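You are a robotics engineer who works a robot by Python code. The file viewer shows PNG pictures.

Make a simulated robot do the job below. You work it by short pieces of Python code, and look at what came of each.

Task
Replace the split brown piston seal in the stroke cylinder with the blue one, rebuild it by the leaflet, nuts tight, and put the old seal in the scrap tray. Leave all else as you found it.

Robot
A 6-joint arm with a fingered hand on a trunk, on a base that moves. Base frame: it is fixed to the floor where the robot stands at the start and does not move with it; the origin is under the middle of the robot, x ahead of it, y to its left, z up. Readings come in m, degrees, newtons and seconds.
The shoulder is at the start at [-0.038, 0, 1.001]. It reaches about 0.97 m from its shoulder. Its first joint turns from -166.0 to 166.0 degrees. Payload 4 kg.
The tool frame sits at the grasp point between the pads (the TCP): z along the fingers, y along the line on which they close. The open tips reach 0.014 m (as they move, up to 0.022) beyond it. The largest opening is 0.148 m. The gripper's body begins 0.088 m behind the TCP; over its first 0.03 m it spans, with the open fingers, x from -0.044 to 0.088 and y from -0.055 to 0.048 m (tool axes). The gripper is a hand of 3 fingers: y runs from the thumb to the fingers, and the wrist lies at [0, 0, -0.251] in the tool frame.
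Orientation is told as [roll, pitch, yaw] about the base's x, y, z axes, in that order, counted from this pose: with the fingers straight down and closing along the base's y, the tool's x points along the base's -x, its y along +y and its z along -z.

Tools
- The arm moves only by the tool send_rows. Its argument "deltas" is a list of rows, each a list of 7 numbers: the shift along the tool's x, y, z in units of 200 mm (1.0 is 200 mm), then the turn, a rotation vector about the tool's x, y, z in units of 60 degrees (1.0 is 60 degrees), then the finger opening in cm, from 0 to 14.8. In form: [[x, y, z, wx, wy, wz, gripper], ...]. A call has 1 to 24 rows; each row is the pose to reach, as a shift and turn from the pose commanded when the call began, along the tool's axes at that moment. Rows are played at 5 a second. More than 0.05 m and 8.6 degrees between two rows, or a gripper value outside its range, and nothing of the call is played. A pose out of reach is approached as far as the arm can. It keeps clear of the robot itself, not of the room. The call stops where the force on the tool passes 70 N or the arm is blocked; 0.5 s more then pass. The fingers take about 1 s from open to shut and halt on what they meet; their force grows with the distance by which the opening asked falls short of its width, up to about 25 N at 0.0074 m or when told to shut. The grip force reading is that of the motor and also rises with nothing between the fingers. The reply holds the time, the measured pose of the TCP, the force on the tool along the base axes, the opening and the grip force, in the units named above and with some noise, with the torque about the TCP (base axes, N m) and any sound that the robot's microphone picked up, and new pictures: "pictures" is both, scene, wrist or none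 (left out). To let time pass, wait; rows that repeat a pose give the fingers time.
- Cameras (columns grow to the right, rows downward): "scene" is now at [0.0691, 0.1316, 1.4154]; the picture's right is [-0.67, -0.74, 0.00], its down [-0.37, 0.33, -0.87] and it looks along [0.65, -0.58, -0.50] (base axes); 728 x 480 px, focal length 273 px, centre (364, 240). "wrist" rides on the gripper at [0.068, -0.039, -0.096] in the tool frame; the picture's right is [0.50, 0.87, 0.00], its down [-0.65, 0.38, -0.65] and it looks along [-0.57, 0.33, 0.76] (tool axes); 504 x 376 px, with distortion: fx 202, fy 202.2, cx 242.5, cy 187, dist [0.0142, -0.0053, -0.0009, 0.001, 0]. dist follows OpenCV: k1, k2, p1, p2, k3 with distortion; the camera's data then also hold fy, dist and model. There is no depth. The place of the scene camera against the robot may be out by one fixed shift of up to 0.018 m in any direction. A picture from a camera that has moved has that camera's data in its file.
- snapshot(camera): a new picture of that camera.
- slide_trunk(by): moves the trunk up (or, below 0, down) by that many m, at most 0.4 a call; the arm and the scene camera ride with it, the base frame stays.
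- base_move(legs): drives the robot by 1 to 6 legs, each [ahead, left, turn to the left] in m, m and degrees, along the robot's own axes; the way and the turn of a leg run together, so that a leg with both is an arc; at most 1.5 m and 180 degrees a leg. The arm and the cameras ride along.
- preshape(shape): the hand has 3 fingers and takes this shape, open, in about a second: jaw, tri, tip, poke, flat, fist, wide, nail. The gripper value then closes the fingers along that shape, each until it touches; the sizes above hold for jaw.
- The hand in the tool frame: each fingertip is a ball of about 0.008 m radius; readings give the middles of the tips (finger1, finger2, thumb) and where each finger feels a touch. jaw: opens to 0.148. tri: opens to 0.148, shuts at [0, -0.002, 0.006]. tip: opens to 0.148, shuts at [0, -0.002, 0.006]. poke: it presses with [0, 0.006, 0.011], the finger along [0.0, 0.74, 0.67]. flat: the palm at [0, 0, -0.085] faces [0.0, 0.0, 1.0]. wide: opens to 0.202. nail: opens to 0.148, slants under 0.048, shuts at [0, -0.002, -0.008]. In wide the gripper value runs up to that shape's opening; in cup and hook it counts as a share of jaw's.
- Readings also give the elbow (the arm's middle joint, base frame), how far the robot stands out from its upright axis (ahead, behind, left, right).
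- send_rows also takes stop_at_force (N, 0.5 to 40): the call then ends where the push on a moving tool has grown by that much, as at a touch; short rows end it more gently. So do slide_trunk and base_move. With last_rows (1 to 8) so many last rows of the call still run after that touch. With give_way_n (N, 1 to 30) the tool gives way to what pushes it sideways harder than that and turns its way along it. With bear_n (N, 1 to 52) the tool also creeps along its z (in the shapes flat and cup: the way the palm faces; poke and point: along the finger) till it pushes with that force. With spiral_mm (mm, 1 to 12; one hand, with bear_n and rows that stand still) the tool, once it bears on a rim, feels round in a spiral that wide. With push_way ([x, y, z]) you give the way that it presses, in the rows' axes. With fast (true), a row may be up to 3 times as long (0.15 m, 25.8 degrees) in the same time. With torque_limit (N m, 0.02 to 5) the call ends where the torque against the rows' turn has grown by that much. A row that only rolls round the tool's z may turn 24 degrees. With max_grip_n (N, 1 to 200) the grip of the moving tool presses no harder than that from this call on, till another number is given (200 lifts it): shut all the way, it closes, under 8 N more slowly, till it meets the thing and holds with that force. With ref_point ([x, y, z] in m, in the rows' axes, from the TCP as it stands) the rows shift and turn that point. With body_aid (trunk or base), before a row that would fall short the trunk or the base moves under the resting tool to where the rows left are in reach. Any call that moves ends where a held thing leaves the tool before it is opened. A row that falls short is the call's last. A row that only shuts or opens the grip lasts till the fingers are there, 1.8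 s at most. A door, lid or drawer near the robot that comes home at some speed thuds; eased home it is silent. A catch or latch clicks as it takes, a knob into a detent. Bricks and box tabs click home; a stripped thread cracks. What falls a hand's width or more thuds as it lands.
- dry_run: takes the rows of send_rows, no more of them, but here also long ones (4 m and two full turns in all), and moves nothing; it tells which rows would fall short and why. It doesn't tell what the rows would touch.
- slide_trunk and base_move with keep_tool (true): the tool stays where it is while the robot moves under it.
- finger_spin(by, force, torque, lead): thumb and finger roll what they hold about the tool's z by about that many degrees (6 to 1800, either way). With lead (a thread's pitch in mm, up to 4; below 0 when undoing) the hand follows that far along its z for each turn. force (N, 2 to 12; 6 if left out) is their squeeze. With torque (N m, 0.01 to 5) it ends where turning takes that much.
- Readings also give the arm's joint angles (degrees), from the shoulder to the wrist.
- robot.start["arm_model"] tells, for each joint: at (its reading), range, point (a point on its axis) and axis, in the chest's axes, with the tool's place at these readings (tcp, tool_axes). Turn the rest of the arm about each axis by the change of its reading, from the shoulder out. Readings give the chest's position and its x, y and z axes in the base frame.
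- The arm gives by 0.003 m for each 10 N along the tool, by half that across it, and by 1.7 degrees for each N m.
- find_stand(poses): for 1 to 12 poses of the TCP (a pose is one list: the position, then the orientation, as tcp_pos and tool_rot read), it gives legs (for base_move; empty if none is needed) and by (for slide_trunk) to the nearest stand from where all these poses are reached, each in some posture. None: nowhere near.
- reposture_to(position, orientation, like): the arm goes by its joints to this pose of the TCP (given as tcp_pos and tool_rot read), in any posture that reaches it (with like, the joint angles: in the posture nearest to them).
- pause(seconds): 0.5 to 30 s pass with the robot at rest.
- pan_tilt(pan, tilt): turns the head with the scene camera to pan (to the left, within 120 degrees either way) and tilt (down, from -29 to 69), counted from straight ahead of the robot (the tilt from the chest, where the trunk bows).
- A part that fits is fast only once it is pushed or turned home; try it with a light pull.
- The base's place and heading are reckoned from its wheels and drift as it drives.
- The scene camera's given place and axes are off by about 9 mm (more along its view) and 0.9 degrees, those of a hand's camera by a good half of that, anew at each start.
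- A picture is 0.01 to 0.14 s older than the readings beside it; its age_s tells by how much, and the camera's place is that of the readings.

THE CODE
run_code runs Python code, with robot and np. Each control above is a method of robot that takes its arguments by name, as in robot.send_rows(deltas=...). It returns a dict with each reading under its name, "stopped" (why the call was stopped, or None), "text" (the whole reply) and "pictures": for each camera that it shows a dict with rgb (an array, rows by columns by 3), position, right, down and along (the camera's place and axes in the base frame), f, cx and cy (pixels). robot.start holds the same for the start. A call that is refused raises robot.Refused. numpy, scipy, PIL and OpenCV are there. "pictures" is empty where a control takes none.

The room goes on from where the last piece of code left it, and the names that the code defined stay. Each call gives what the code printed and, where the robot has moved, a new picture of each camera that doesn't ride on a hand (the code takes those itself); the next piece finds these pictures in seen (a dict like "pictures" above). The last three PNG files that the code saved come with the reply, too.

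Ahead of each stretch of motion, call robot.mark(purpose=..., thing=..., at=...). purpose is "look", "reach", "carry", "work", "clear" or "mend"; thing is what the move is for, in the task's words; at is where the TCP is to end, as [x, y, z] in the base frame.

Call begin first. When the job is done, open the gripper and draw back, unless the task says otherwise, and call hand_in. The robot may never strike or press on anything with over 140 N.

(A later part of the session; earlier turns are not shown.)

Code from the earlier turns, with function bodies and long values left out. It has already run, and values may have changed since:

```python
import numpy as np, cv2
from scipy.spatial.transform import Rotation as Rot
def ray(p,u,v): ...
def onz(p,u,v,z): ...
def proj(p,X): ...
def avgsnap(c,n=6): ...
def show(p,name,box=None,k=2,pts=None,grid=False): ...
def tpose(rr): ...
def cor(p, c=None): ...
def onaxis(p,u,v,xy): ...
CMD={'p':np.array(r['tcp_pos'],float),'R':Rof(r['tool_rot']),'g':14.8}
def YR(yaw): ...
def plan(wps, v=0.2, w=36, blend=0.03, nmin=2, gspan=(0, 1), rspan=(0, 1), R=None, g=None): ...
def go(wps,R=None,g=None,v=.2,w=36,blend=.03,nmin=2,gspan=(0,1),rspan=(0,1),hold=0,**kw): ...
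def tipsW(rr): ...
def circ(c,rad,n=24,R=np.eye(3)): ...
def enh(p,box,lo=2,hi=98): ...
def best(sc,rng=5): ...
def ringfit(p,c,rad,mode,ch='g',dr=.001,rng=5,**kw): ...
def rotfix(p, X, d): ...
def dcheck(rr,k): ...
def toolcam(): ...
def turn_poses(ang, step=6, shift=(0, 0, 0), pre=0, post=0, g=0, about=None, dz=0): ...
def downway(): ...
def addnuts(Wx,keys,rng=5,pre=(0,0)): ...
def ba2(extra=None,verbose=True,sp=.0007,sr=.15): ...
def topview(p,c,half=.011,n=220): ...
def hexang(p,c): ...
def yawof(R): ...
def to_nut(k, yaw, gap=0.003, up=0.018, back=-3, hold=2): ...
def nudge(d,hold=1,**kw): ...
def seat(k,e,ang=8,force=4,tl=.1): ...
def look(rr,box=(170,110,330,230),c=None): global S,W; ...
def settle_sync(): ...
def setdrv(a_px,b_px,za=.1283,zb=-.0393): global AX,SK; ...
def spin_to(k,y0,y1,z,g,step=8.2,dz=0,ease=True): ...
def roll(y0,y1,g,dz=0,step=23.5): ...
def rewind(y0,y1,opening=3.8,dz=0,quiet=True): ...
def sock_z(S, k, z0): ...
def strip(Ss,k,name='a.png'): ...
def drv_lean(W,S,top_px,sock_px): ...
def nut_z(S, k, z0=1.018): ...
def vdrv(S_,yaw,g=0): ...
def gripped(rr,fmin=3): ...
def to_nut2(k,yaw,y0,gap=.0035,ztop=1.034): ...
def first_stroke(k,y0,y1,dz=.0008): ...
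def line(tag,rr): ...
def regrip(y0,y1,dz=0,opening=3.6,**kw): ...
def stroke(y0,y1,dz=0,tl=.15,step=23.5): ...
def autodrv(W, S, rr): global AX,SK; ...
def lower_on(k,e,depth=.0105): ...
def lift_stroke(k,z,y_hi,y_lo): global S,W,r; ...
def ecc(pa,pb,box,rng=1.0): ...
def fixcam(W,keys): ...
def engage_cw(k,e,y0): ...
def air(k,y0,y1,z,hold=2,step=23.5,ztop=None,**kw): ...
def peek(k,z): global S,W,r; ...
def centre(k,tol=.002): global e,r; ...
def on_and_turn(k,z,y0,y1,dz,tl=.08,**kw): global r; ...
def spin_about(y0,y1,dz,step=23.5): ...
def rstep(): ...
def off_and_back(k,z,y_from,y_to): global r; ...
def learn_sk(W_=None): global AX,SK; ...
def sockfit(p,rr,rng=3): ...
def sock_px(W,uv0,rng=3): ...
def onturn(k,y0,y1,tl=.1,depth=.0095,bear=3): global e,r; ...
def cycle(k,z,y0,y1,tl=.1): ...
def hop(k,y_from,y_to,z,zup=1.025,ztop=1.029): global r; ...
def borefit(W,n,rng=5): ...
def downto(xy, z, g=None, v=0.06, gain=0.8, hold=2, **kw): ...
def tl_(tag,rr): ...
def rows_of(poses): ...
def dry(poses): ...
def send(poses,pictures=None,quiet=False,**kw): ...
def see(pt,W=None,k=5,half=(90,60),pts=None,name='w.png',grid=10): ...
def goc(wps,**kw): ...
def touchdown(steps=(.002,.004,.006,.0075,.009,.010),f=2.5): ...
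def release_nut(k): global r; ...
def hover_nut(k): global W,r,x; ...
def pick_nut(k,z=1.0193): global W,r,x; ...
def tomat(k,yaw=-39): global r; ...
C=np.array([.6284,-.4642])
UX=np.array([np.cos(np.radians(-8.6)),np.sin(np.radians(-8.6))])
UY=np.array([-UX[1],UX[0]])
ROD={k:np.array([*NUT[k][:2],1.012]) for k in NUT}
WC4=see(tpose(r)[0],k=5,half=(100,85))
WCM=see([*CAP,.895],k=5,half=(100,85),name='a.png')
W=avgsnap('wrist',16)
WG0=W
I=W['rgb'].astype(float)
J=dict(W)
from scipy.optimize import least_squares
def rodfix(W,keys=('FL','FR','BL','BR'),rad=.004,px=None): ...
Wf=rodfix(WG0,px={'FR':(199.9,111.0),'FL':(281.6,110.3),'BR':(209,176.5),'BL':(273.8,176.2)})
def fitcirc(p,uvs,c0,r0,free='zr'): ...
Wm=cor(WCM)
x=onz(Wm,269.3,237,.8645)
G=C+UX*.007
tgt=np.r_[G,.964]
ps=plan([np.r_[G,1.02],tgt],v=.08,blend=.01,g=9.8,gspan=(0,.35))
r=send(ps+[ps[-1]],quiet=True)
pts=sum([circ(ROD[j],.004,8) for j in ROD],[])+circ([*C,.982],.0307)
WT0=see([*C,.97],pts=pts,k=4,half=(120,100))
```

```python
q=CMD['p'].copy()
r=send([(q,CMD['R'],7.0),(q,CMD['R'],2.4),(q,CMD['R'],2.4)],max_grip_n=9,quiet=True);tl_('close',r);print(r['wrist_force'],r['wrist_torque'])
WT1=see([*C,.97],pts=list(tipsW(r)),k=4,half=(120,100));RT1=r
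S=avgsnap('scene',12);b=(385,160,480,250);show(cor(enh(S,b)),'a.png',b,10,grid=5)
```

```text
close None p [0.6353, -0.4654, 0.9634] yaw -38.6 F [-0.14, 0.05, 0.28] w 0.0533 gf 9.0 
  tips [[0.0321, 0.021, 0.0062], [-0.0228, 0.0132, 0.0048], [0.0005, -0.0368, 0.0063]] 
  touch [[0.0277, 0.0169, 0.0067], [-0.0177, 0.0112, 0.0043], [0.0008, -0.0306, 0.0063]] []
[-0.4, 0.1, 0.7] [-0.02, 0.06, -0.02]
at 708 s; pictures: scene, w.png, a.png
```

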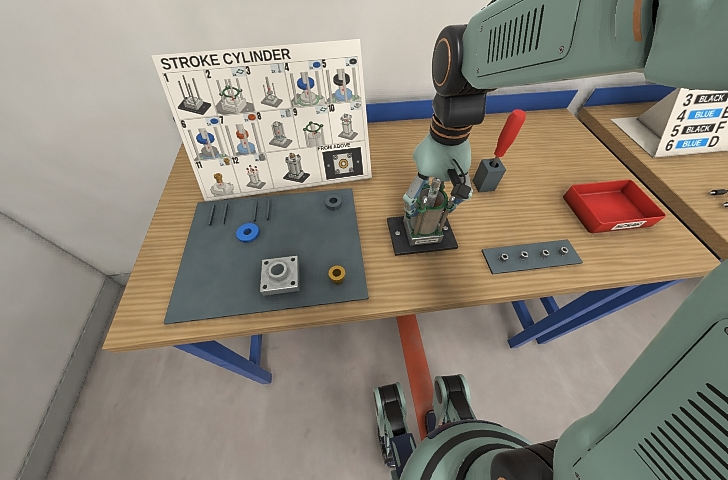

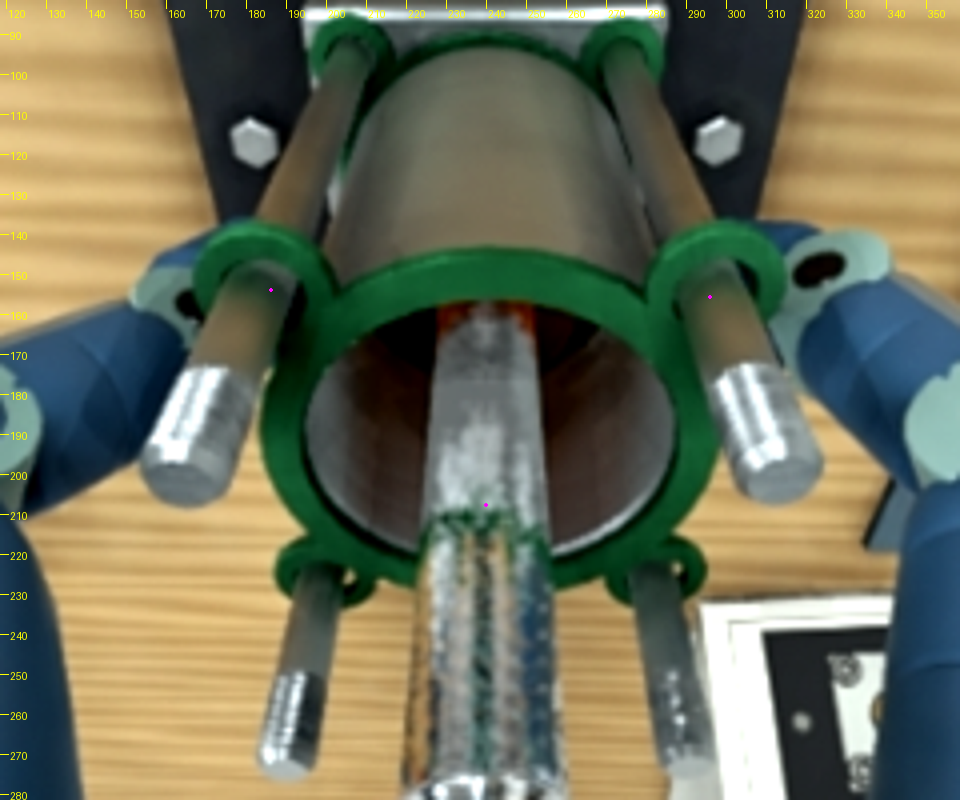

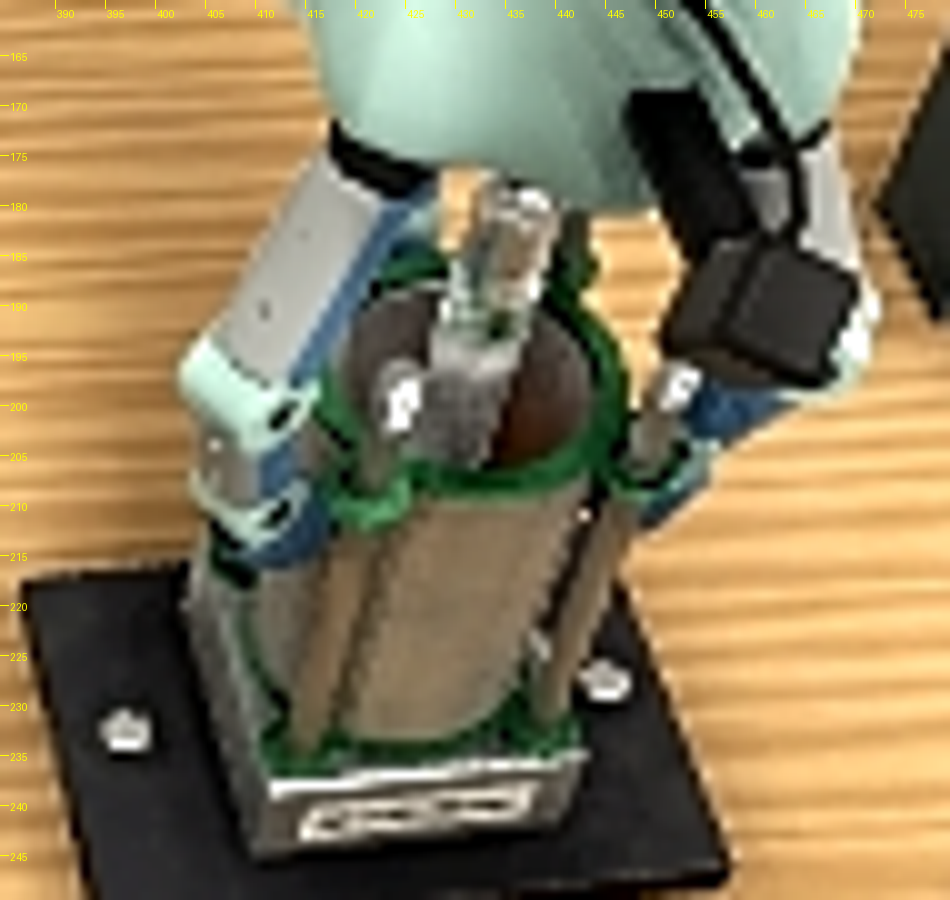

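```python
TUBE=np.array([.617,-.035])
robot.mark(purpose='carry',thing='tube with its top gasket, to the big mat',at=[*TUBE,.93])
q=CMD['p'].copy()
r=send([(q+[0,0,z],CMD['R'],2.4) for z in np.r_[.002,np.arange(.005,.051,.005)]],stop_at_force=6,quiet=True);tl_('lift',r)
WT2=see(tpose(r)[0]+[-.007,0,0],k=4,half=(120,130));RT2=r
S=avgsnap('scene',12);b=(385,150,480,250);show(cor(enh(S,b)),'a.png',b,10,grid=5)
```

```text
lift None p [0.6348, -0.466, 1.0123] yaw -38.6 F [-0.3, 0.2, -1.2] w 0.0529 gf 9.0 
  tips [[0.0321, 0.021, 0.0062], [-0.0228, 0.0132, 0.0048], [0.0005, -0.0368, 0.0063]] 
  touch [[0.0279, 0.0163, 0.006], [-0.0184, 0.0113, 0.0053], [0.0012, -0.031, 0.0065]] []
at 711 s; pictures: scene, w.png, a.png
```

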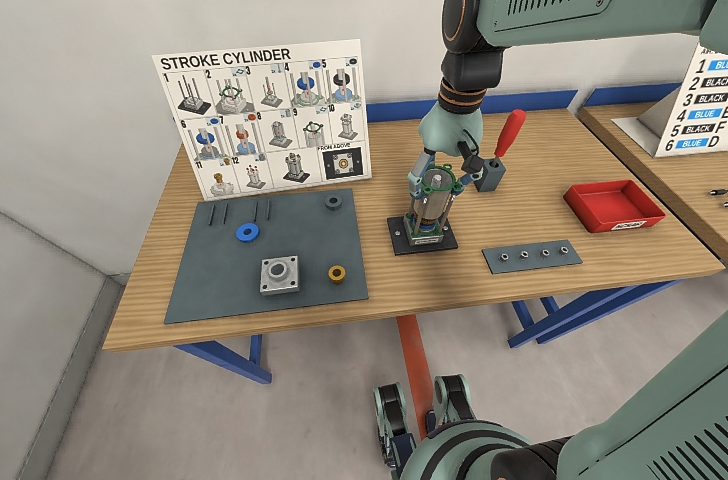

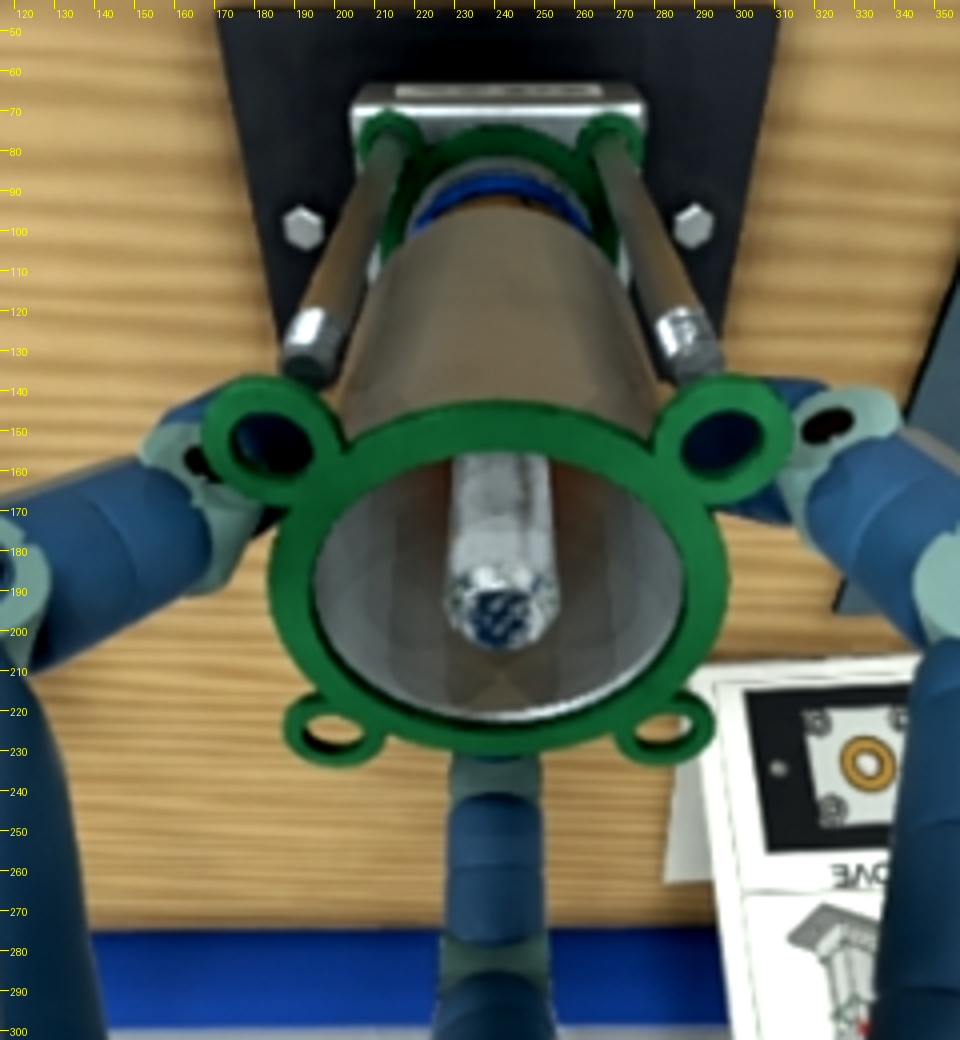

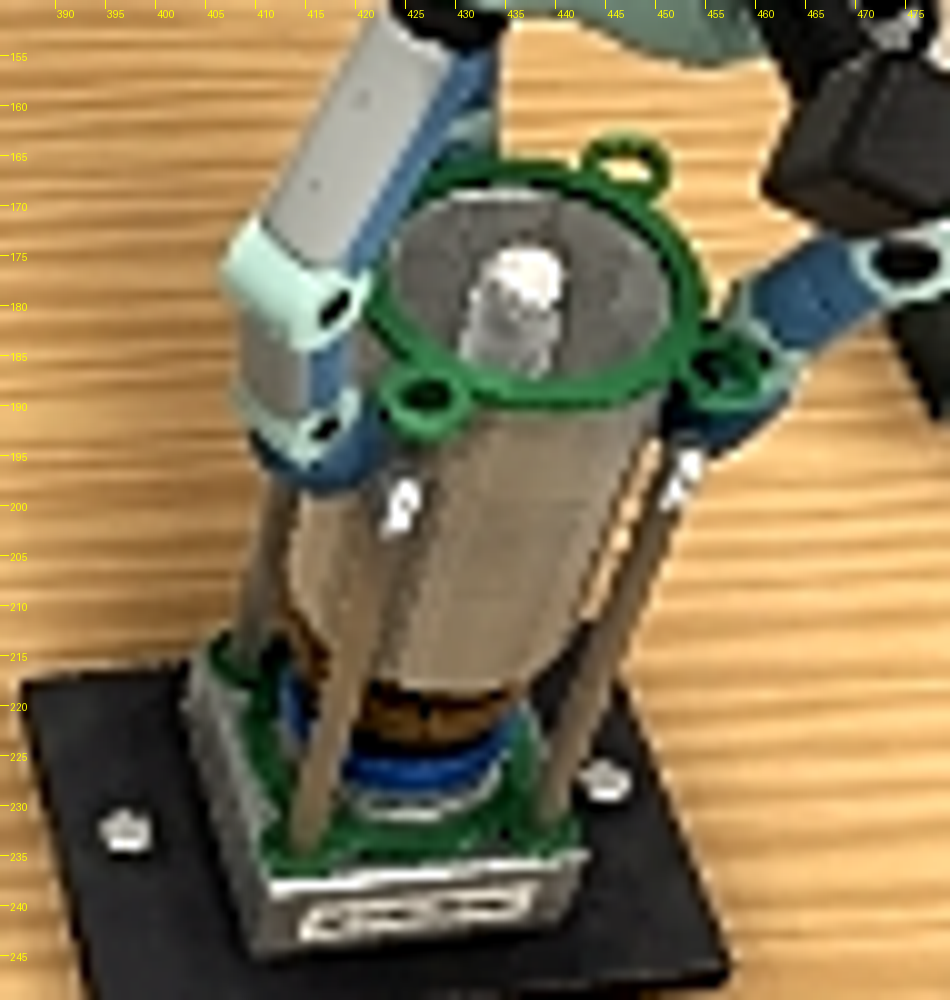

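```python
q=CMD['p'].copy()
r=goc([[q[0],q[1],1.125],[.622,-.30,1.125],[*TUBE,1.06],[*TUBE,.938]],v=.15,blend=[.018,.08,.06],hold=0);tl_('over',r)
assert not r['stopped']
r=touchdown((.002,.004,.006,.008,.010,.012,.014),f=2.5);ZTM=r['tcp_pos'][2]
WT3=see(tpose(r)[0]+[-.007,0,0],k=4,half=(120,130));RT3=r
```

```text
over None p [0.6186, -0.0358, 0.9352] yaw -38.6 F [0.6, -0.2, -0.7] w 0.0528 gf 9.1 
  tips [[0.0321, 0.021, 0.0062], [-0.0233, 0.0153, 0.005], [0.0001, -0.036, 0.0056]] 
  touch [[0.0274, 0.0174, 0.006], [-0.0183, 0.0116, 0.0049], [0.0012, -0.0303, 0.0057]] []
down stopped in row 6: the force on the tool changed by as much as was asked; the commanded pose now lies on the row's line, as far along as the tool got p [0.6169, -0.0348, 0.93] yaw -38.6 F [-0.6, -0.2, -0.4] w 0.0534 gf 8.5 
  tips [[0.0321, 0.021, 0.0062], [-0.0233, 0.0153, 0.005], [0.0001, -0.036, 0.0056]] 
  touch [[0.0268, 0.0182, 0.0061], [-0.0189, 0.0117, 0.0047], [0.0016, -0.0305, 0.0058]] []
at 719 s; pictures: scene, w.png
```

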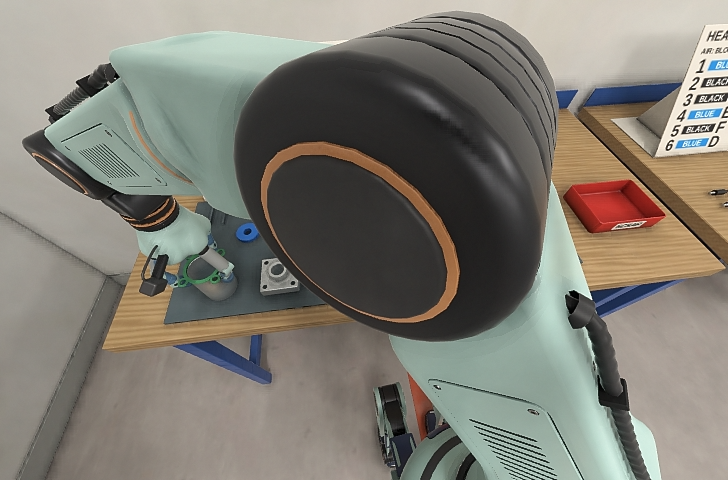

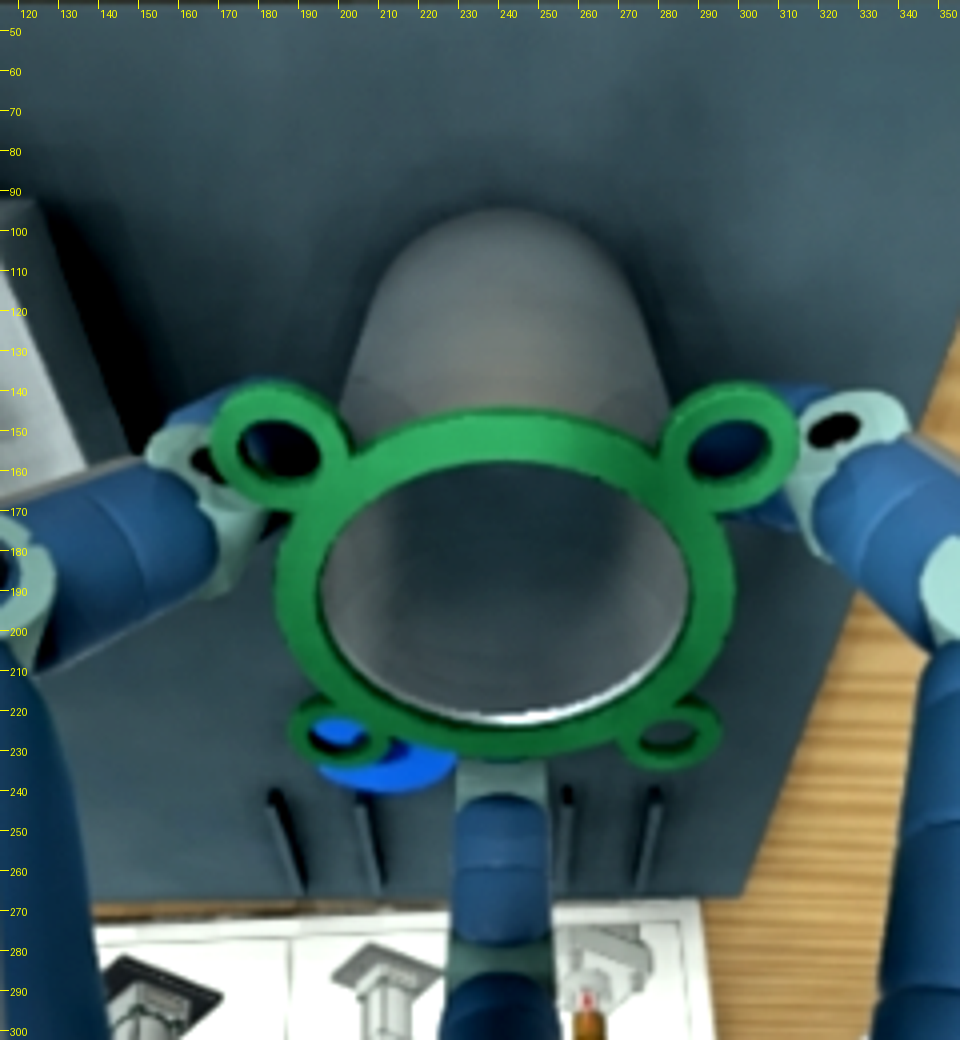

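```python
show(WT3,'w.png',(0,0,504,376),2,grid=20)
show(WT0,'a.png',(0,0,504,376),2,grid=20)
tc=toolcam()
def onfinger(uv,az,lat):
    # point in the tool frame on the plane of the finger at azimuth az (tool), lat to the camera's side
    d=ray(tc,*uv);a=np.array([np.cos(np.radians(az)),np.sin(np.radians(az)),0]);n=np.array([-a[1],a[0],0]);o=tc['position']
    if n@o<0:n=-n
    x=o+d*((lat-n@o)/(n@d));return round(x@a*1e3,1),round(x[2]*1e3,1)
for nm,uv,az,lat in[('f1 distal w2.6',(293,158),30,.009),('f1 mid w2.6',(340,187),30,.011),('th distal w2.6',(194,167),-90,.009),('th mid w2.6',(131,186),-90,.012),('f1 distal r38',(324.5,150),30,.009),('f1 distal r56',(353,137),30,.009),('th distal r56',(146,146),-90,.009),('f1 base edge',(372,330),30,.013),('th base edge',(100,335),-90,.013)]: print(nm,onfinger(uv,az,lat))
```

```text
Traceback (most recent call last):
  File "code170", line 9, in <module>
    for nm,uv,az,lat in[('f1 distal w2.6',(293,158),30,.009),('f1 mid w2.6',(340,187),30,.011),('th distal w2.6',(194,167),-90,.009),('th mid w2.6',(131,186),-90,.012),('f1 distal r38',(324.5,150),30,.009),('f1 distal r56',(353,137),30,.009),('th distal r56',(146,146),-90,.009),('f1 base edge',(372,330),30,.013),('th base edge',(100,335),-90,.013)]: print(nm,onfinger(uv,az,lat))
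                                                                                                                                                                                                                                                                                                                                                                         ~~~~~~~~^^^^^^^^^^^
  File "code170", line 8, in onfinger
    x=o+d*((lat-n@o)/(n@d));return round(x@a*1e3,1),round(x[2]*1e3,1)
                      ~^~
ValueError: matmul: Input operand 1 has a mismatch in its core dimension 0, with gufunc signature (n?,k),(k,m?)->(n?,m?) (size 2 is different from 3)
at 719 s; pictures: w.png, a.png
```

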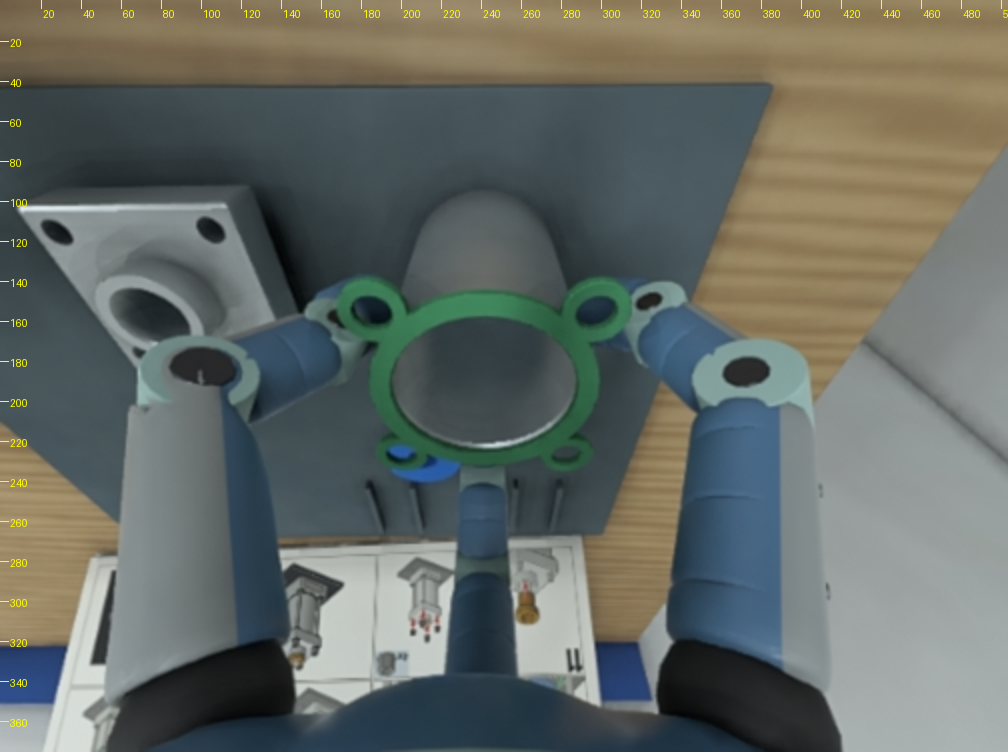

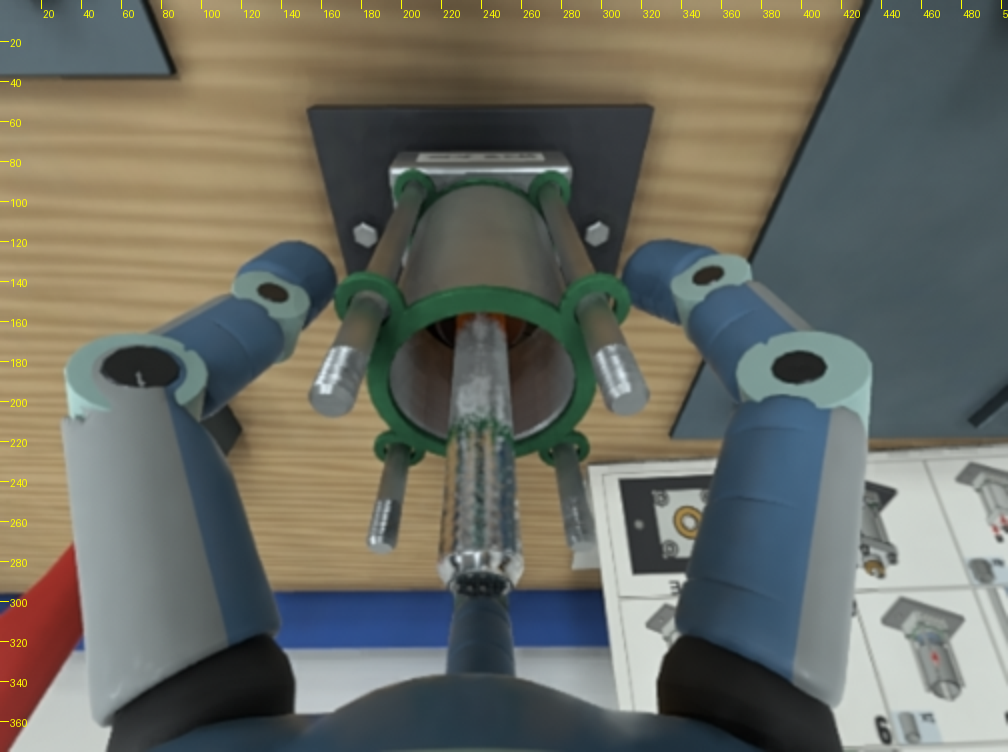

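```python
def onfinger(uv,az,lat):
    o,d=ray(tc,*uv);a=np.array([np.cos(np.radians(az)),np.sin(np.radians(az)),0]);n=np.array([-a[1],a[0],0])
    if n@o<0:n=-n
    x=o+d*((lat-n@o)/(n@d));return float(round(x@a*1e3,1)),float(round(x[2]*1e3,1))
for nm,uv,az,lat in[('f1 distal r21',(293,158),30,.009),('f1 mid r21',(340,187),30,.011),('th distal r21',(194,167),-90,.009),('th mid r21',(131,186),-90,.013),('f1 distal r38',(324.5,150),30,.009),('f1 mid r38',(372.5,185),30,.011),('th mid r36',(100,183),-90,.013),('f1 distal r56',(353,137),30,.009),('f1 mid r56',(399,183),30,.011),('th distal r56',(136,146),-90,.009),('f1 base in',(329,345),30,0),('f1 base top in',(338,320),30,0),('f1 base out',(415,355),30,0.005),('th base in',(147,345),-90,0),('f1 prox in r38',(343,230),30,0),('f1 prox in r38',(334,300),30,0)]: print(nm,onfinger(uv,az,lat))
for z in(-.08,-.085,-.088):
    print(z,[onz(tc,*uv,z)[:2].round(3).tolist() for uv in[(240,337),(200,341),(280,341),(170,352),(305,352)]])
t=dry(plan([CMD['p']+[0,0,.05]]));print(t)
```

```text
f1 distal r21 (37.6, -10.6)
f1 mid r21 (49.8, -42.4)
th distal r21 (31.2, -13.5)
th mid r21 (50.7, -43.7)
f1 distal r38 (52.2, -15.3)
f1 mid r38 (58.9, -46.7)
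th mid r36 (59.0, -47.0)
f1 distal r56 (65.0, -15.0)
f1 mid r56 (65.2, -49.5)
th distal r56 (58.4, -16.2)
f1 base in (28.9, -84.7)
f1 base top in (33.2, -79.5)
f1 base out (46.9, -89.2)
th base in (28.3, -84.3)
f1 prox in r38 (44.8, -52.6)
f1 prox in r38 (33.9, -74.3)
-0.08 [[0.002, -0.0], [-0.009, -0.01], [0.004, 0.014], [-0.03, -0.014], [-0.005, 0.034]]
-0.085 [[0.021, -0.011], [0.014, -0.018], [0.023, -0.001], [-0.002, -0.021], [0.017, 0.013]]
-0.088 [[0.033, -0.018], [0.027, -0.023], [0.034, -0.01], [0.015, -0.026], [0.029, 0.001]]
every row is in reach
fingertips at the last pose, as now bent (base frame): [[0.605, 0.001, 0.974], [0.644, -0.038, 0.975], [0.595, -0.064, 0.974]]
at 719 s; pictures: scene
```

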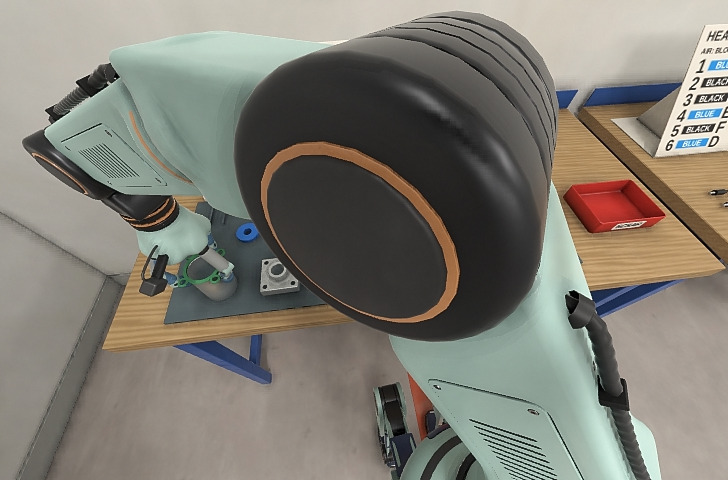

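```python
def hand_pts(rt):
    mid=(np.interp(rt,[21,38,56],[50,59,65]),np.interp(rt,[21,38,56],[-42.5,-46.7,-49.5]));dis=(np.interp(rt,[21,38,56],[37.6,52,65]),np.interp(rt,[21,38,56],[-10.6,-14.5,-15]))
    out=[]
    for nm,az in(('f1',30),('f2',150),('th',-90)):
        a=np.array([np.cos(np.radians(az)),np.sin(np.radians(az)),0]);Z=np.array([0,0,1.])
        for ln,p0,p1,r0,r1 in(('prox',(39,-89),mid,13.5,11.5),('mid',mid,dis,11.5,9.5),('dist',dis,(rt,6),9.5,9)):
            for s in np.linspace(0,1,12):
                q=np.array(p0)*(1-s)+np.array(p1)*s;out.append((nm+ln,(a*q[0]+Z*q[1])*1e-3,(r0+(r1-r0)*s)*1e-3))
    for az in np.arange(0,360,10):
        for rr,zz in((42,-92),(30,-90),(15,-89),(43,-105),(43,-120)): out.append(('palm',np.array([rr*np.cos(np.radians(az)),rr*np.sin(np.radians(az)),zz])*1e-3,.005))
    return out
def tiltR(th,yaw=-98.6): return YR(yaw)@Rot.from_euler('x',th,degrees=True).as_matrix()
def pinch_pose(c,th,yp=.018,yaw=-98.6):
    R=tiltR(th,yaw);return np.array(c)-R@np.array([0,yp,.006]),R
def clear_(p,R,rt):
    res={}
    for nm,x,rad in hand_pts(rt):
        X=p+R@x
        obs={k:np.hypot(np.linalg.norm(X[:2]-ROD[k][:2])-.004,max(0,X[2]-1.012)) for k in ROD}
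        obs['piston']=np.hypot(max(0,np.linalg.norm(X[:2]-C)-.0073),max(0,X[2]-1.032))
        l=np.abs([(X[:2]-C)@UX,(X[:2]-C)@UY]);obs['block']=np.linalg.norm(np.maximum(0,[l[0]-.0345,l[1]-.0345,X[2]-.899]));obs['plate']=X[2]-.873
        for k,d in obs.items():
            if k not in res or d-rad<res[k][0]: res[k]=(d-rad,nm)
    return {k:(float(round(v[0]*1e3,1)),v[1]) for k,v in res.items()}
for th in(-26,-30,-34,-38,-42):
    p,R=pinch_pose([*C,.9285],th);print(th,R[:,2].round(2),clear_(p,R,36),'| open',clear_(p,R,42)['plate'])
```

```text
-26 [ 0.43 -0.07 -0.9 ] {'FL': (-2.7, 'f1prox'), 'FR': (-2.7, 'f2prox'), 'BR': (13.5, 'f2dist'), 'BL': (13.4, 'f1dist'), 'piston': (9.1, 'palm'), 'block': (6.2, 'thdist'), 'plate': (22.8, 'thdist')} | open (20.2, 'thdist')
-30 [ 0.49 -0.07 -0.87] {'FL': (0.1, 'f1prox'), 'FR': (0.1, 'f2prox'), 'BR': (13.5, 'f2dist'), 'BL': (13.4, 'f1dist'), 'piston': (14.9, 'f1dist'), 'block': (3.5, 'thdist'), 'plate': (19.5, 'thdist')} | open (16.5, 'thdist')
-34 [ 0.55 -0.08 -0.83] {'FL': (2.6, 'f1prox'), 'FR': (2.6, 'f2prox'), 'BR': (13.5, 'f2dist'), 'BL': (13.4, 'f1dist'), 'piston': (14.9, 'f2dist'), 'block': (1.3, 'thdist'), 'plate': (16.3, 'thdist')} | open (12.9, 'thdist')
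-38 [ 0.61 -0.09 -0.79] {'FL': (4.7, 'f1prox'), 'FR': (4.7, 'f2prox'), 'BR': (13.5, 'f2dist'), 'BL': (13.4, 'f1dist'), 'piston': (14.9, 'f1dist'), 'block': (-0.9, 'thdist'), 'plate': (13.3, 'thdist')} | open (9.6, 'thdist')
-42 [ 0.66 -0.1  -0.74] {'FL': (6.5, 'f1prox'), 'FR': (6.5, 'f2prox'), 'BR': (13.5, 'f2dist'), 'BL': (13.4, 'f1dist'), 'piston': (14.9, 'f2dist'), 'block': (-3.4, 'thdist'), 'plate': (10.4, 'thdist')} | open (6.4, 'thdist')
at 719 s; pictures: none, as the robot has not moved
```

```python
robot.mark(purpose='clear',thing='tube',at=[*TUBE,1.0])
TUBECMD=CMD['p'].copy();TUBEP=tpose(r)[0]
p=CMD['p'].copy();r=send([(p,CMD['R'],6.4),(p,CMD['R'],9.8),(p+[0,0,.002],CMD['R'],9.8),(p+[0,0,.02],CMD['R'],9.8),(p+[0,0,.05],CMD['R'],9.8)],quiet=True);tl_('open',r)
WT4=see([*TUBE,.94],k=4,half=(120,110),name='a.png')
TH=-34;ph,Rt=pinch_pose([*C,1.06],TH);pg,_=pinch_pose([*C,.9285],TH)
robot.mark(purpose='reach',thing='split brown seal',at=pg.tolist())
p=CMD['p'].copy()
ps=plan([[p[0],p[1],1.04],[ph[0],-.33,1.085],ph+[0,0,.01],ph],R=Rt,g=6.8,v=.2,w=30,blend=[.03,.05,.008],rspan=(.1,.85))
print(dry(ps[:-1]+[(pg,Rt,6.8)]))
```

```text
open None p [0.6172, -0.0375, 0.9784] yaw -38.6 F [-0.5, 0.6, -0.2] w 0.0961 gf 0.1 
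  tips [[0.0492, 0.028, 0.0055], [-0.0488, 0.0284, 0.0058], [0.0003, -0.0571, 0.0065]] 
  touch None []
every row is in reach
fingertips at the last pose, as now bent (base frame): [[0.644, -0.418, 0.934], [0.63, -0.515, 0.934], [0.567, -0.456, 0.886]]
at 721 s; pictures: scene, a.png
```

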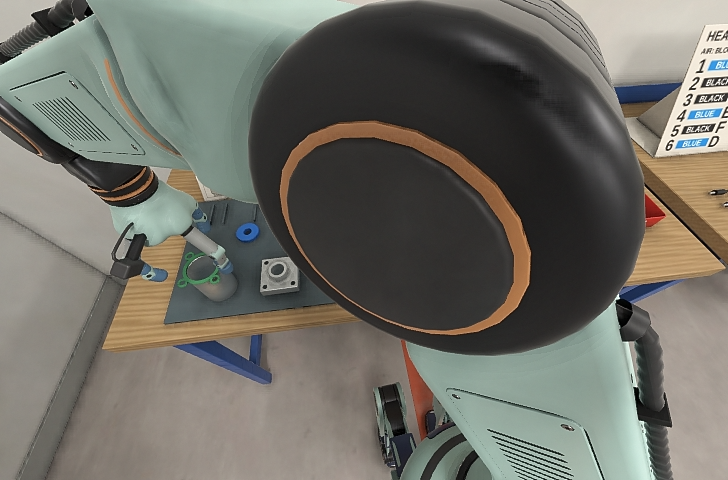

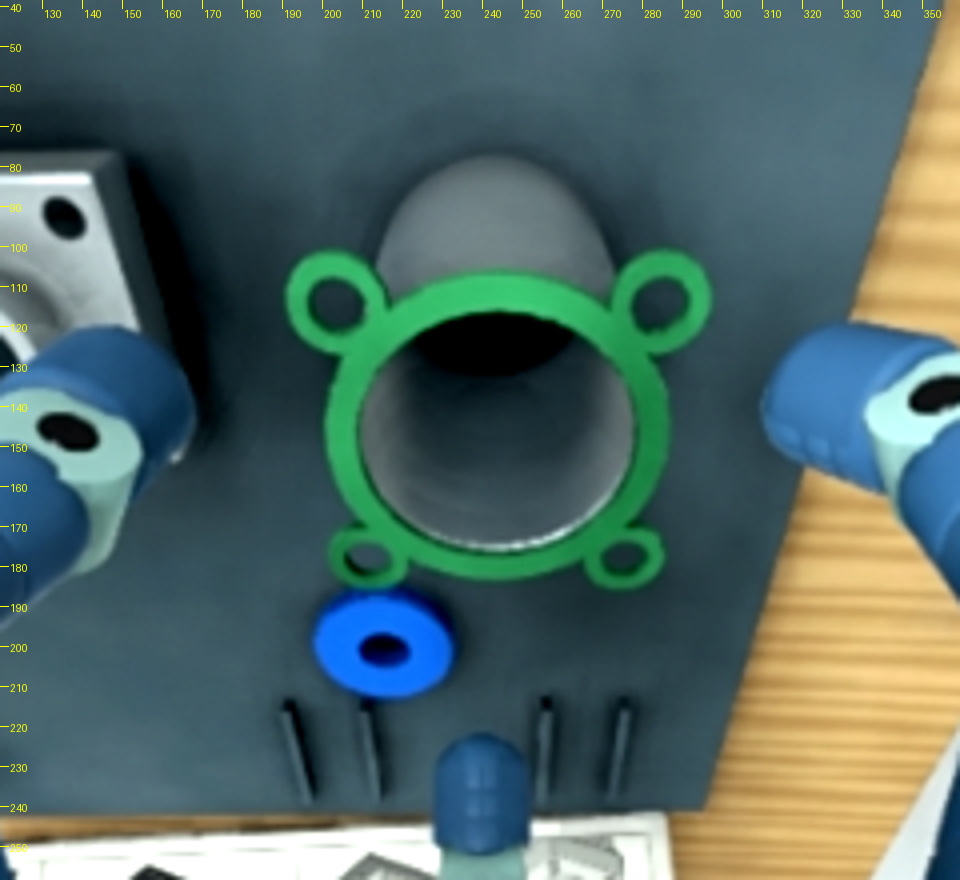

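```python
r=goc([[p[0],p[1],1.04],[ph[0],-.33,1.085],ph+[0,0,.01],ph],R=Rt,g=6.8,v=.2,w=30,blend=[.03,.05,.008],rspan=(.1,.85),hold=2);tl_('hover',r);print(r['tool_rot'],r['joint angles'],tpose(r)[0]-ph)
pts=sum([circ(ROD[j],.004,8) for j in ROD],[])+circ([*C,.9326],.0243)+circ([*C,.942],.0162)+circ([*C,1.032],.005,8)
WS0=see([*C,.97],pts=pts,k=5,half=(90,95));RS0=r
S=avgsnap('scene',16);b=(385,150,480,250);show(cor(enh(S,b)),'a.png',b,10,grid=5,pts=pts)
```

```text
hover None p [0.6096, -0.4621, 1.0541] yaw -98.7 F [-0.06, -0.11, -0.13] w 0.0679 gf 0.1 
  tips [[0.0353, 0.0209, 0.0066], [-0.0369, 0.0209, 0.0063], [-0.0003, -0.042, 0.006]] 
  touch None []
[34.1, -0.1, -98.7] [-4.1, -24.0, 0.0, 127.9, -6.1, 30.9, 8.3] [-0.0007 -0.0006 -0.0008]
at 726 s; pictures: scene, w.png, a.png
```

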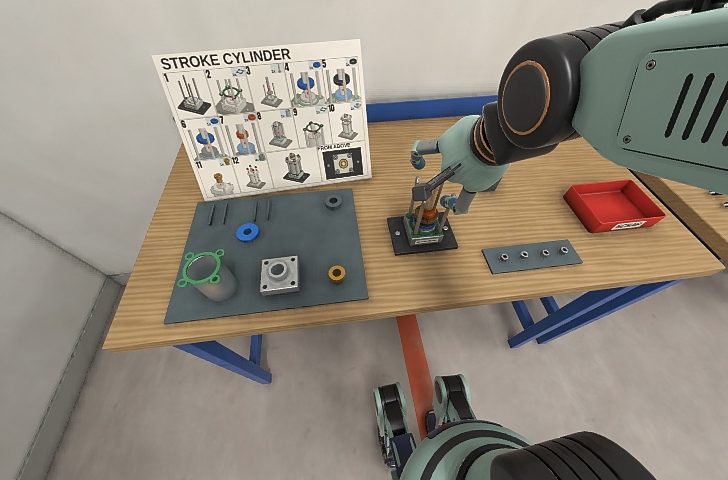

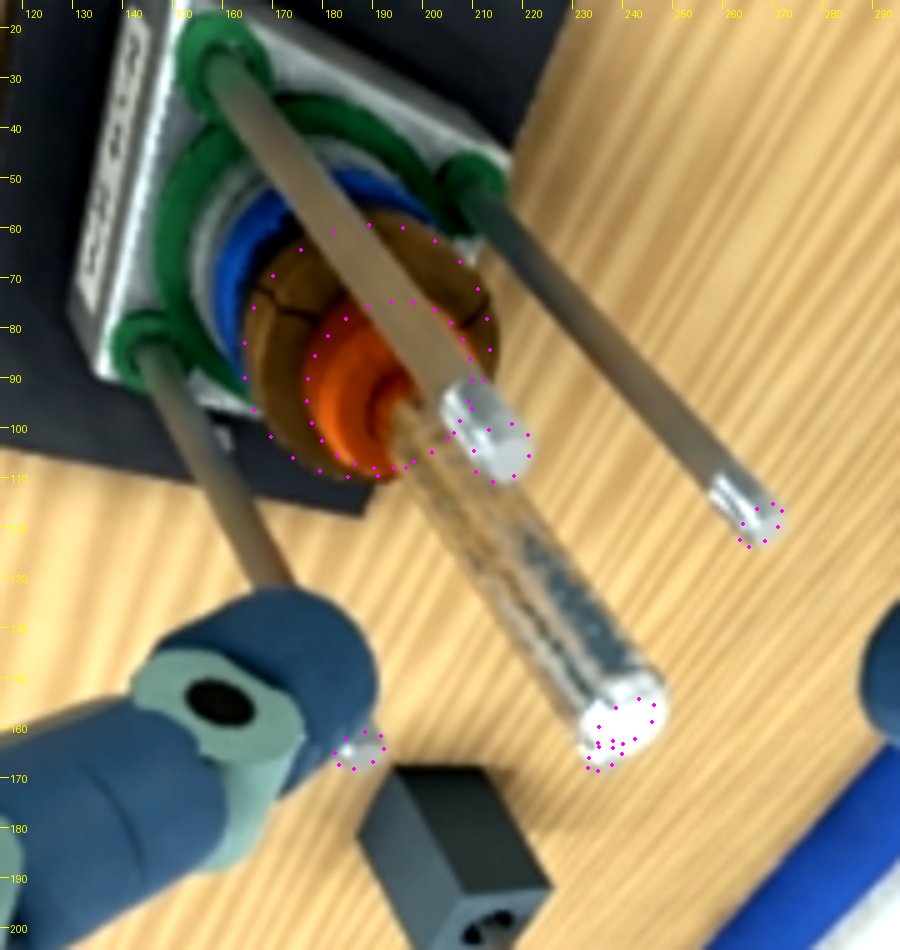

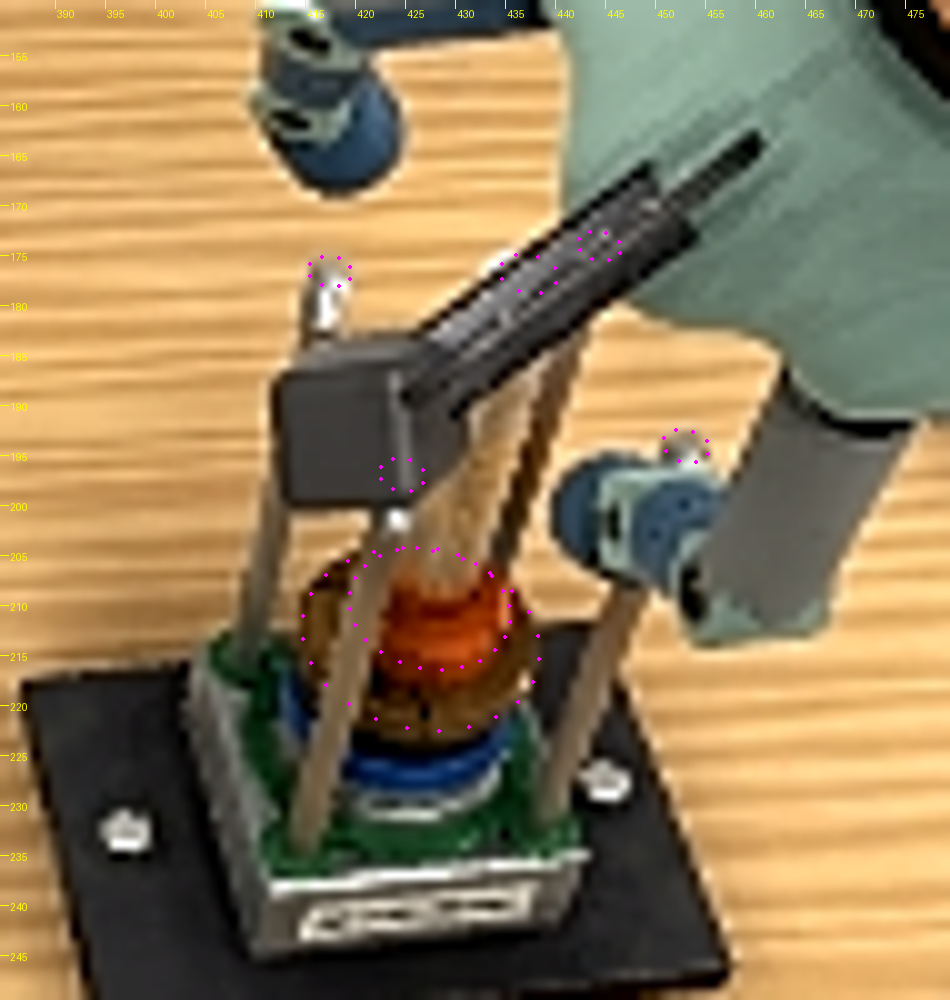

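```python
pg,_=pinch_pose([*C,.9295],TH)
r=go([pg+[0,0,.04]],v=.1,quiet=True);tl_('mid',r);print(tpose(r)[0]-pg)
assert not r['stopped'] and np.abs(r['wrist_force']).max()<3
r=send([(pg+[0,0,z],Rt,6.8) for z in(.035,.03,.025,.02,.015,.01,.005,.002,0,0,0)],stop_at_force=4,quiet=True);tl_('down',r);print(r['tool_rot'],r['joint angles'],tpose(r)[0]-pg,tipsW(r))
WS1=see([*C,.935],pts=pts+list(tipsW(r)),k=6,half=(80,70));RS1=r
```

```text
mid None p [0.6097, -0.4622, 0.9636] yaw -98.6 F [0.2, -0.2, -0.3] w 0.0679 gf 0.0 
  tips [[0.0353, 0.0209, 0.0066], [-0.0369, 0.0209, 0.0063], [-0.0003, -0.042, 0.006]] 
  touch None []
[-0.0006 -0.0007  0.0392]
down None p [0.6105, -0.4632, 0.9245] yaw -98.6 F [0.25, 0.36, 0.07] w 0.0679 gf 0.1 
  tips [[0.0353, 0.0209, 0.0066], [-0.0369, 0.0209, 0.0063], [-0.0003, -0.042, 0.006]] 
  touch None []
[34.2, -0.1, -98.6] [-3.6, -11.7, 0.0, 141.1, -28.1, 5.8, 30.7] [ 0.0002 -0.0017  0.0001] [array([ 0.6365, -0.4314,  0.9307]), array([ 0.6256, -0.5028,  0.9311]), array([ 0.5794, -0.4589,  0.8959])]
at 730 s; pictures: scene, w.png
```

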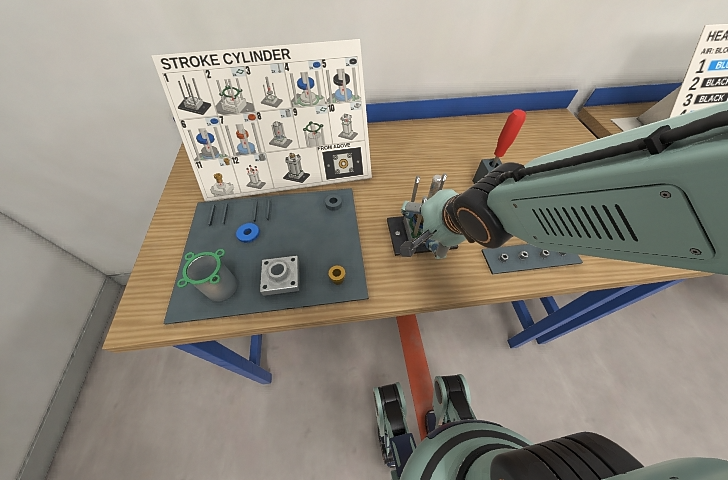

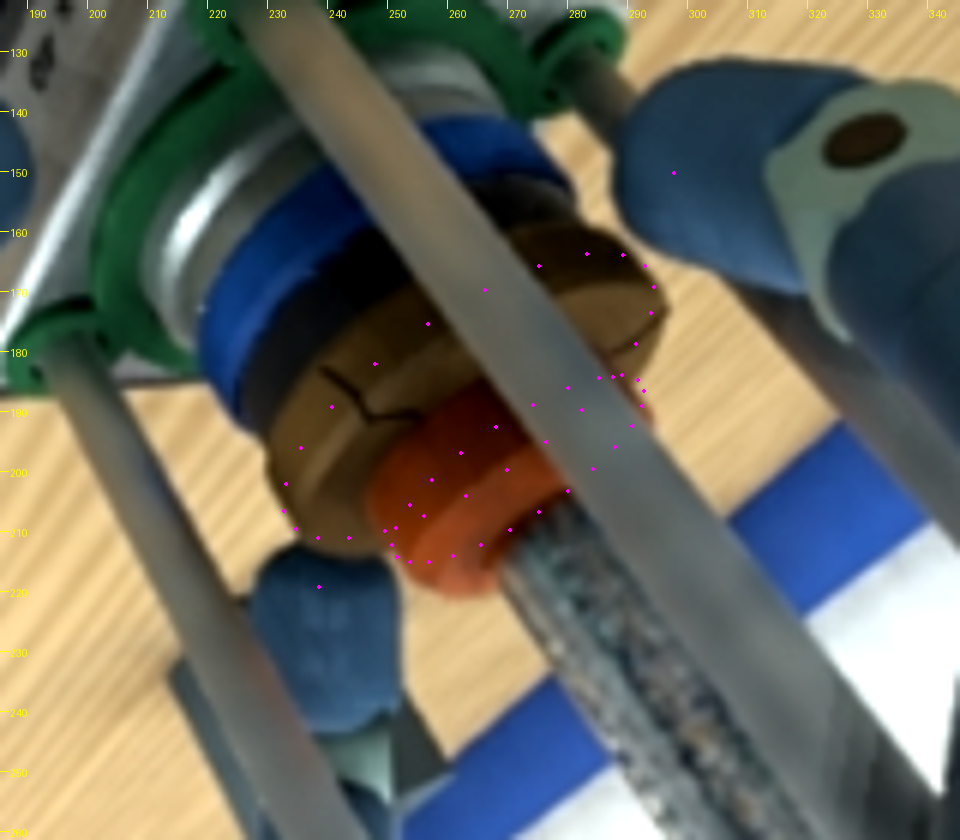

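```python
Wc=cor(WS1)
def ringres(p,uvs,c,rad):
    P_=proj(p,circ(c,rad,360));return [np.linalg.norm(P_-np.array(uv),axis=1).min() for uv in uvs]
E={'seal top':[(236,205),(240,196),(246.5,189),(255,181.8),(264,175.8),(280,168.7),(288,168.7),(295,171.5),(237,211),(244,214)],
   'seal bot':[(229.8,196),(232,191),(239,182.5),(248,174),(257,167),(272,159.8),(279,158.5)],
   'red top':[(253.5,214),(256,209.5),(262,203.5),(268,199),(275,195),(260,221),(266,220.5)],
   'red bot':[(246.7,204),(249,198),(256,190.5),(264,185)],
   'blue top':[(225.5,183),(227,177),(232,170),(239,164),(267,151.3),(274,150.5)],
   'blue bot':[(218.5,180),(220,171),(226,162),(234,154),(258,141.5),(266,140.5)]}
def f(q):
    c=q[:2];return np.r_[ringres(Wc,E['seal top'],[*c,q[2]],q[4]),ringres(Wc,E['seal bot'],[*c,q[3]],q[4]),ringres(Wc,E['red top'],[*c,q[5]],q[6]),ringres(Wc,E['red bot'],[*c,q[2]],q[6]),ringres(Wc,E['blue top'],[*c,q[7]],q[4]),ringres(Wc,E['blue bot'],[*c,q[8]],q[4]),(q[:2]-C)*700]
s=least_squares(f,[*C,.935,.928,.0243,.945,.0162,.918,.911],x_scale=.001,diff_step=1e-4);print(s.x.round(4),np.round(s.fun,1))
```

```text
[ 0.6281 -0.4643  0.9355  0.9278  0.0237  0.9456  0.0163  0.9193  0.9109] [ 0.   1.   0.9  1.   1.   0.8  0.7  0.7  1.1  0.3  0.2  0.1  0.8  0.7  0.1  0.6  0.6  0.7  1.1  1.   0.7  0.3  1.4  2.7  1.3  1.1  1.2  1.6  0.7  0.7  1.
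  0.5  1.1  0.6  0.2  0.1  0.3  0.3  0.1  0.7 -0.2 -0.1]
at 730 s; pictures: none, as the robot has not moved
```

```python
q=CMD['p']+[0,.001,.0022]
r=send([(q,Rt,6.8),(q,Rt,6.8),(q,Rt,6.0),(q,Rt,4.6),(q,Rt,4.6)],max_grip_n=4,quiet=True);tl_('pinch',r);print(r['wrist_force'],tipsW(r))
WS2=see([*C,.935],pts=list(tipsW(r)),k=6,half=(80,70));RS2=r
```

```text
pinch None p [0.6096, -0.4627, 0.9259] yaw -98.5 F [1.32, 0.07, 0.93] w 0.0503 gf 4.0 
  tips [[0.0299, 0.0164, 0.0051], [-0.0296, 0.0156, 0.0063], [-0.0003, -0.0292, 0.0046]] 
  touch [[0.024, 0.0161, 0.0056], [-0.0241, 0.0154, 0.0058], None] []
[1.5, 0.1, 1.4] [array([ 0.6303, -0.4355,  0.9309]), array([ 0.6215, -0.4944,  0.9295]), array([ 0.5883, -0.4598,  0.9056])]
at 736 s; pictures: scene, w.png
```

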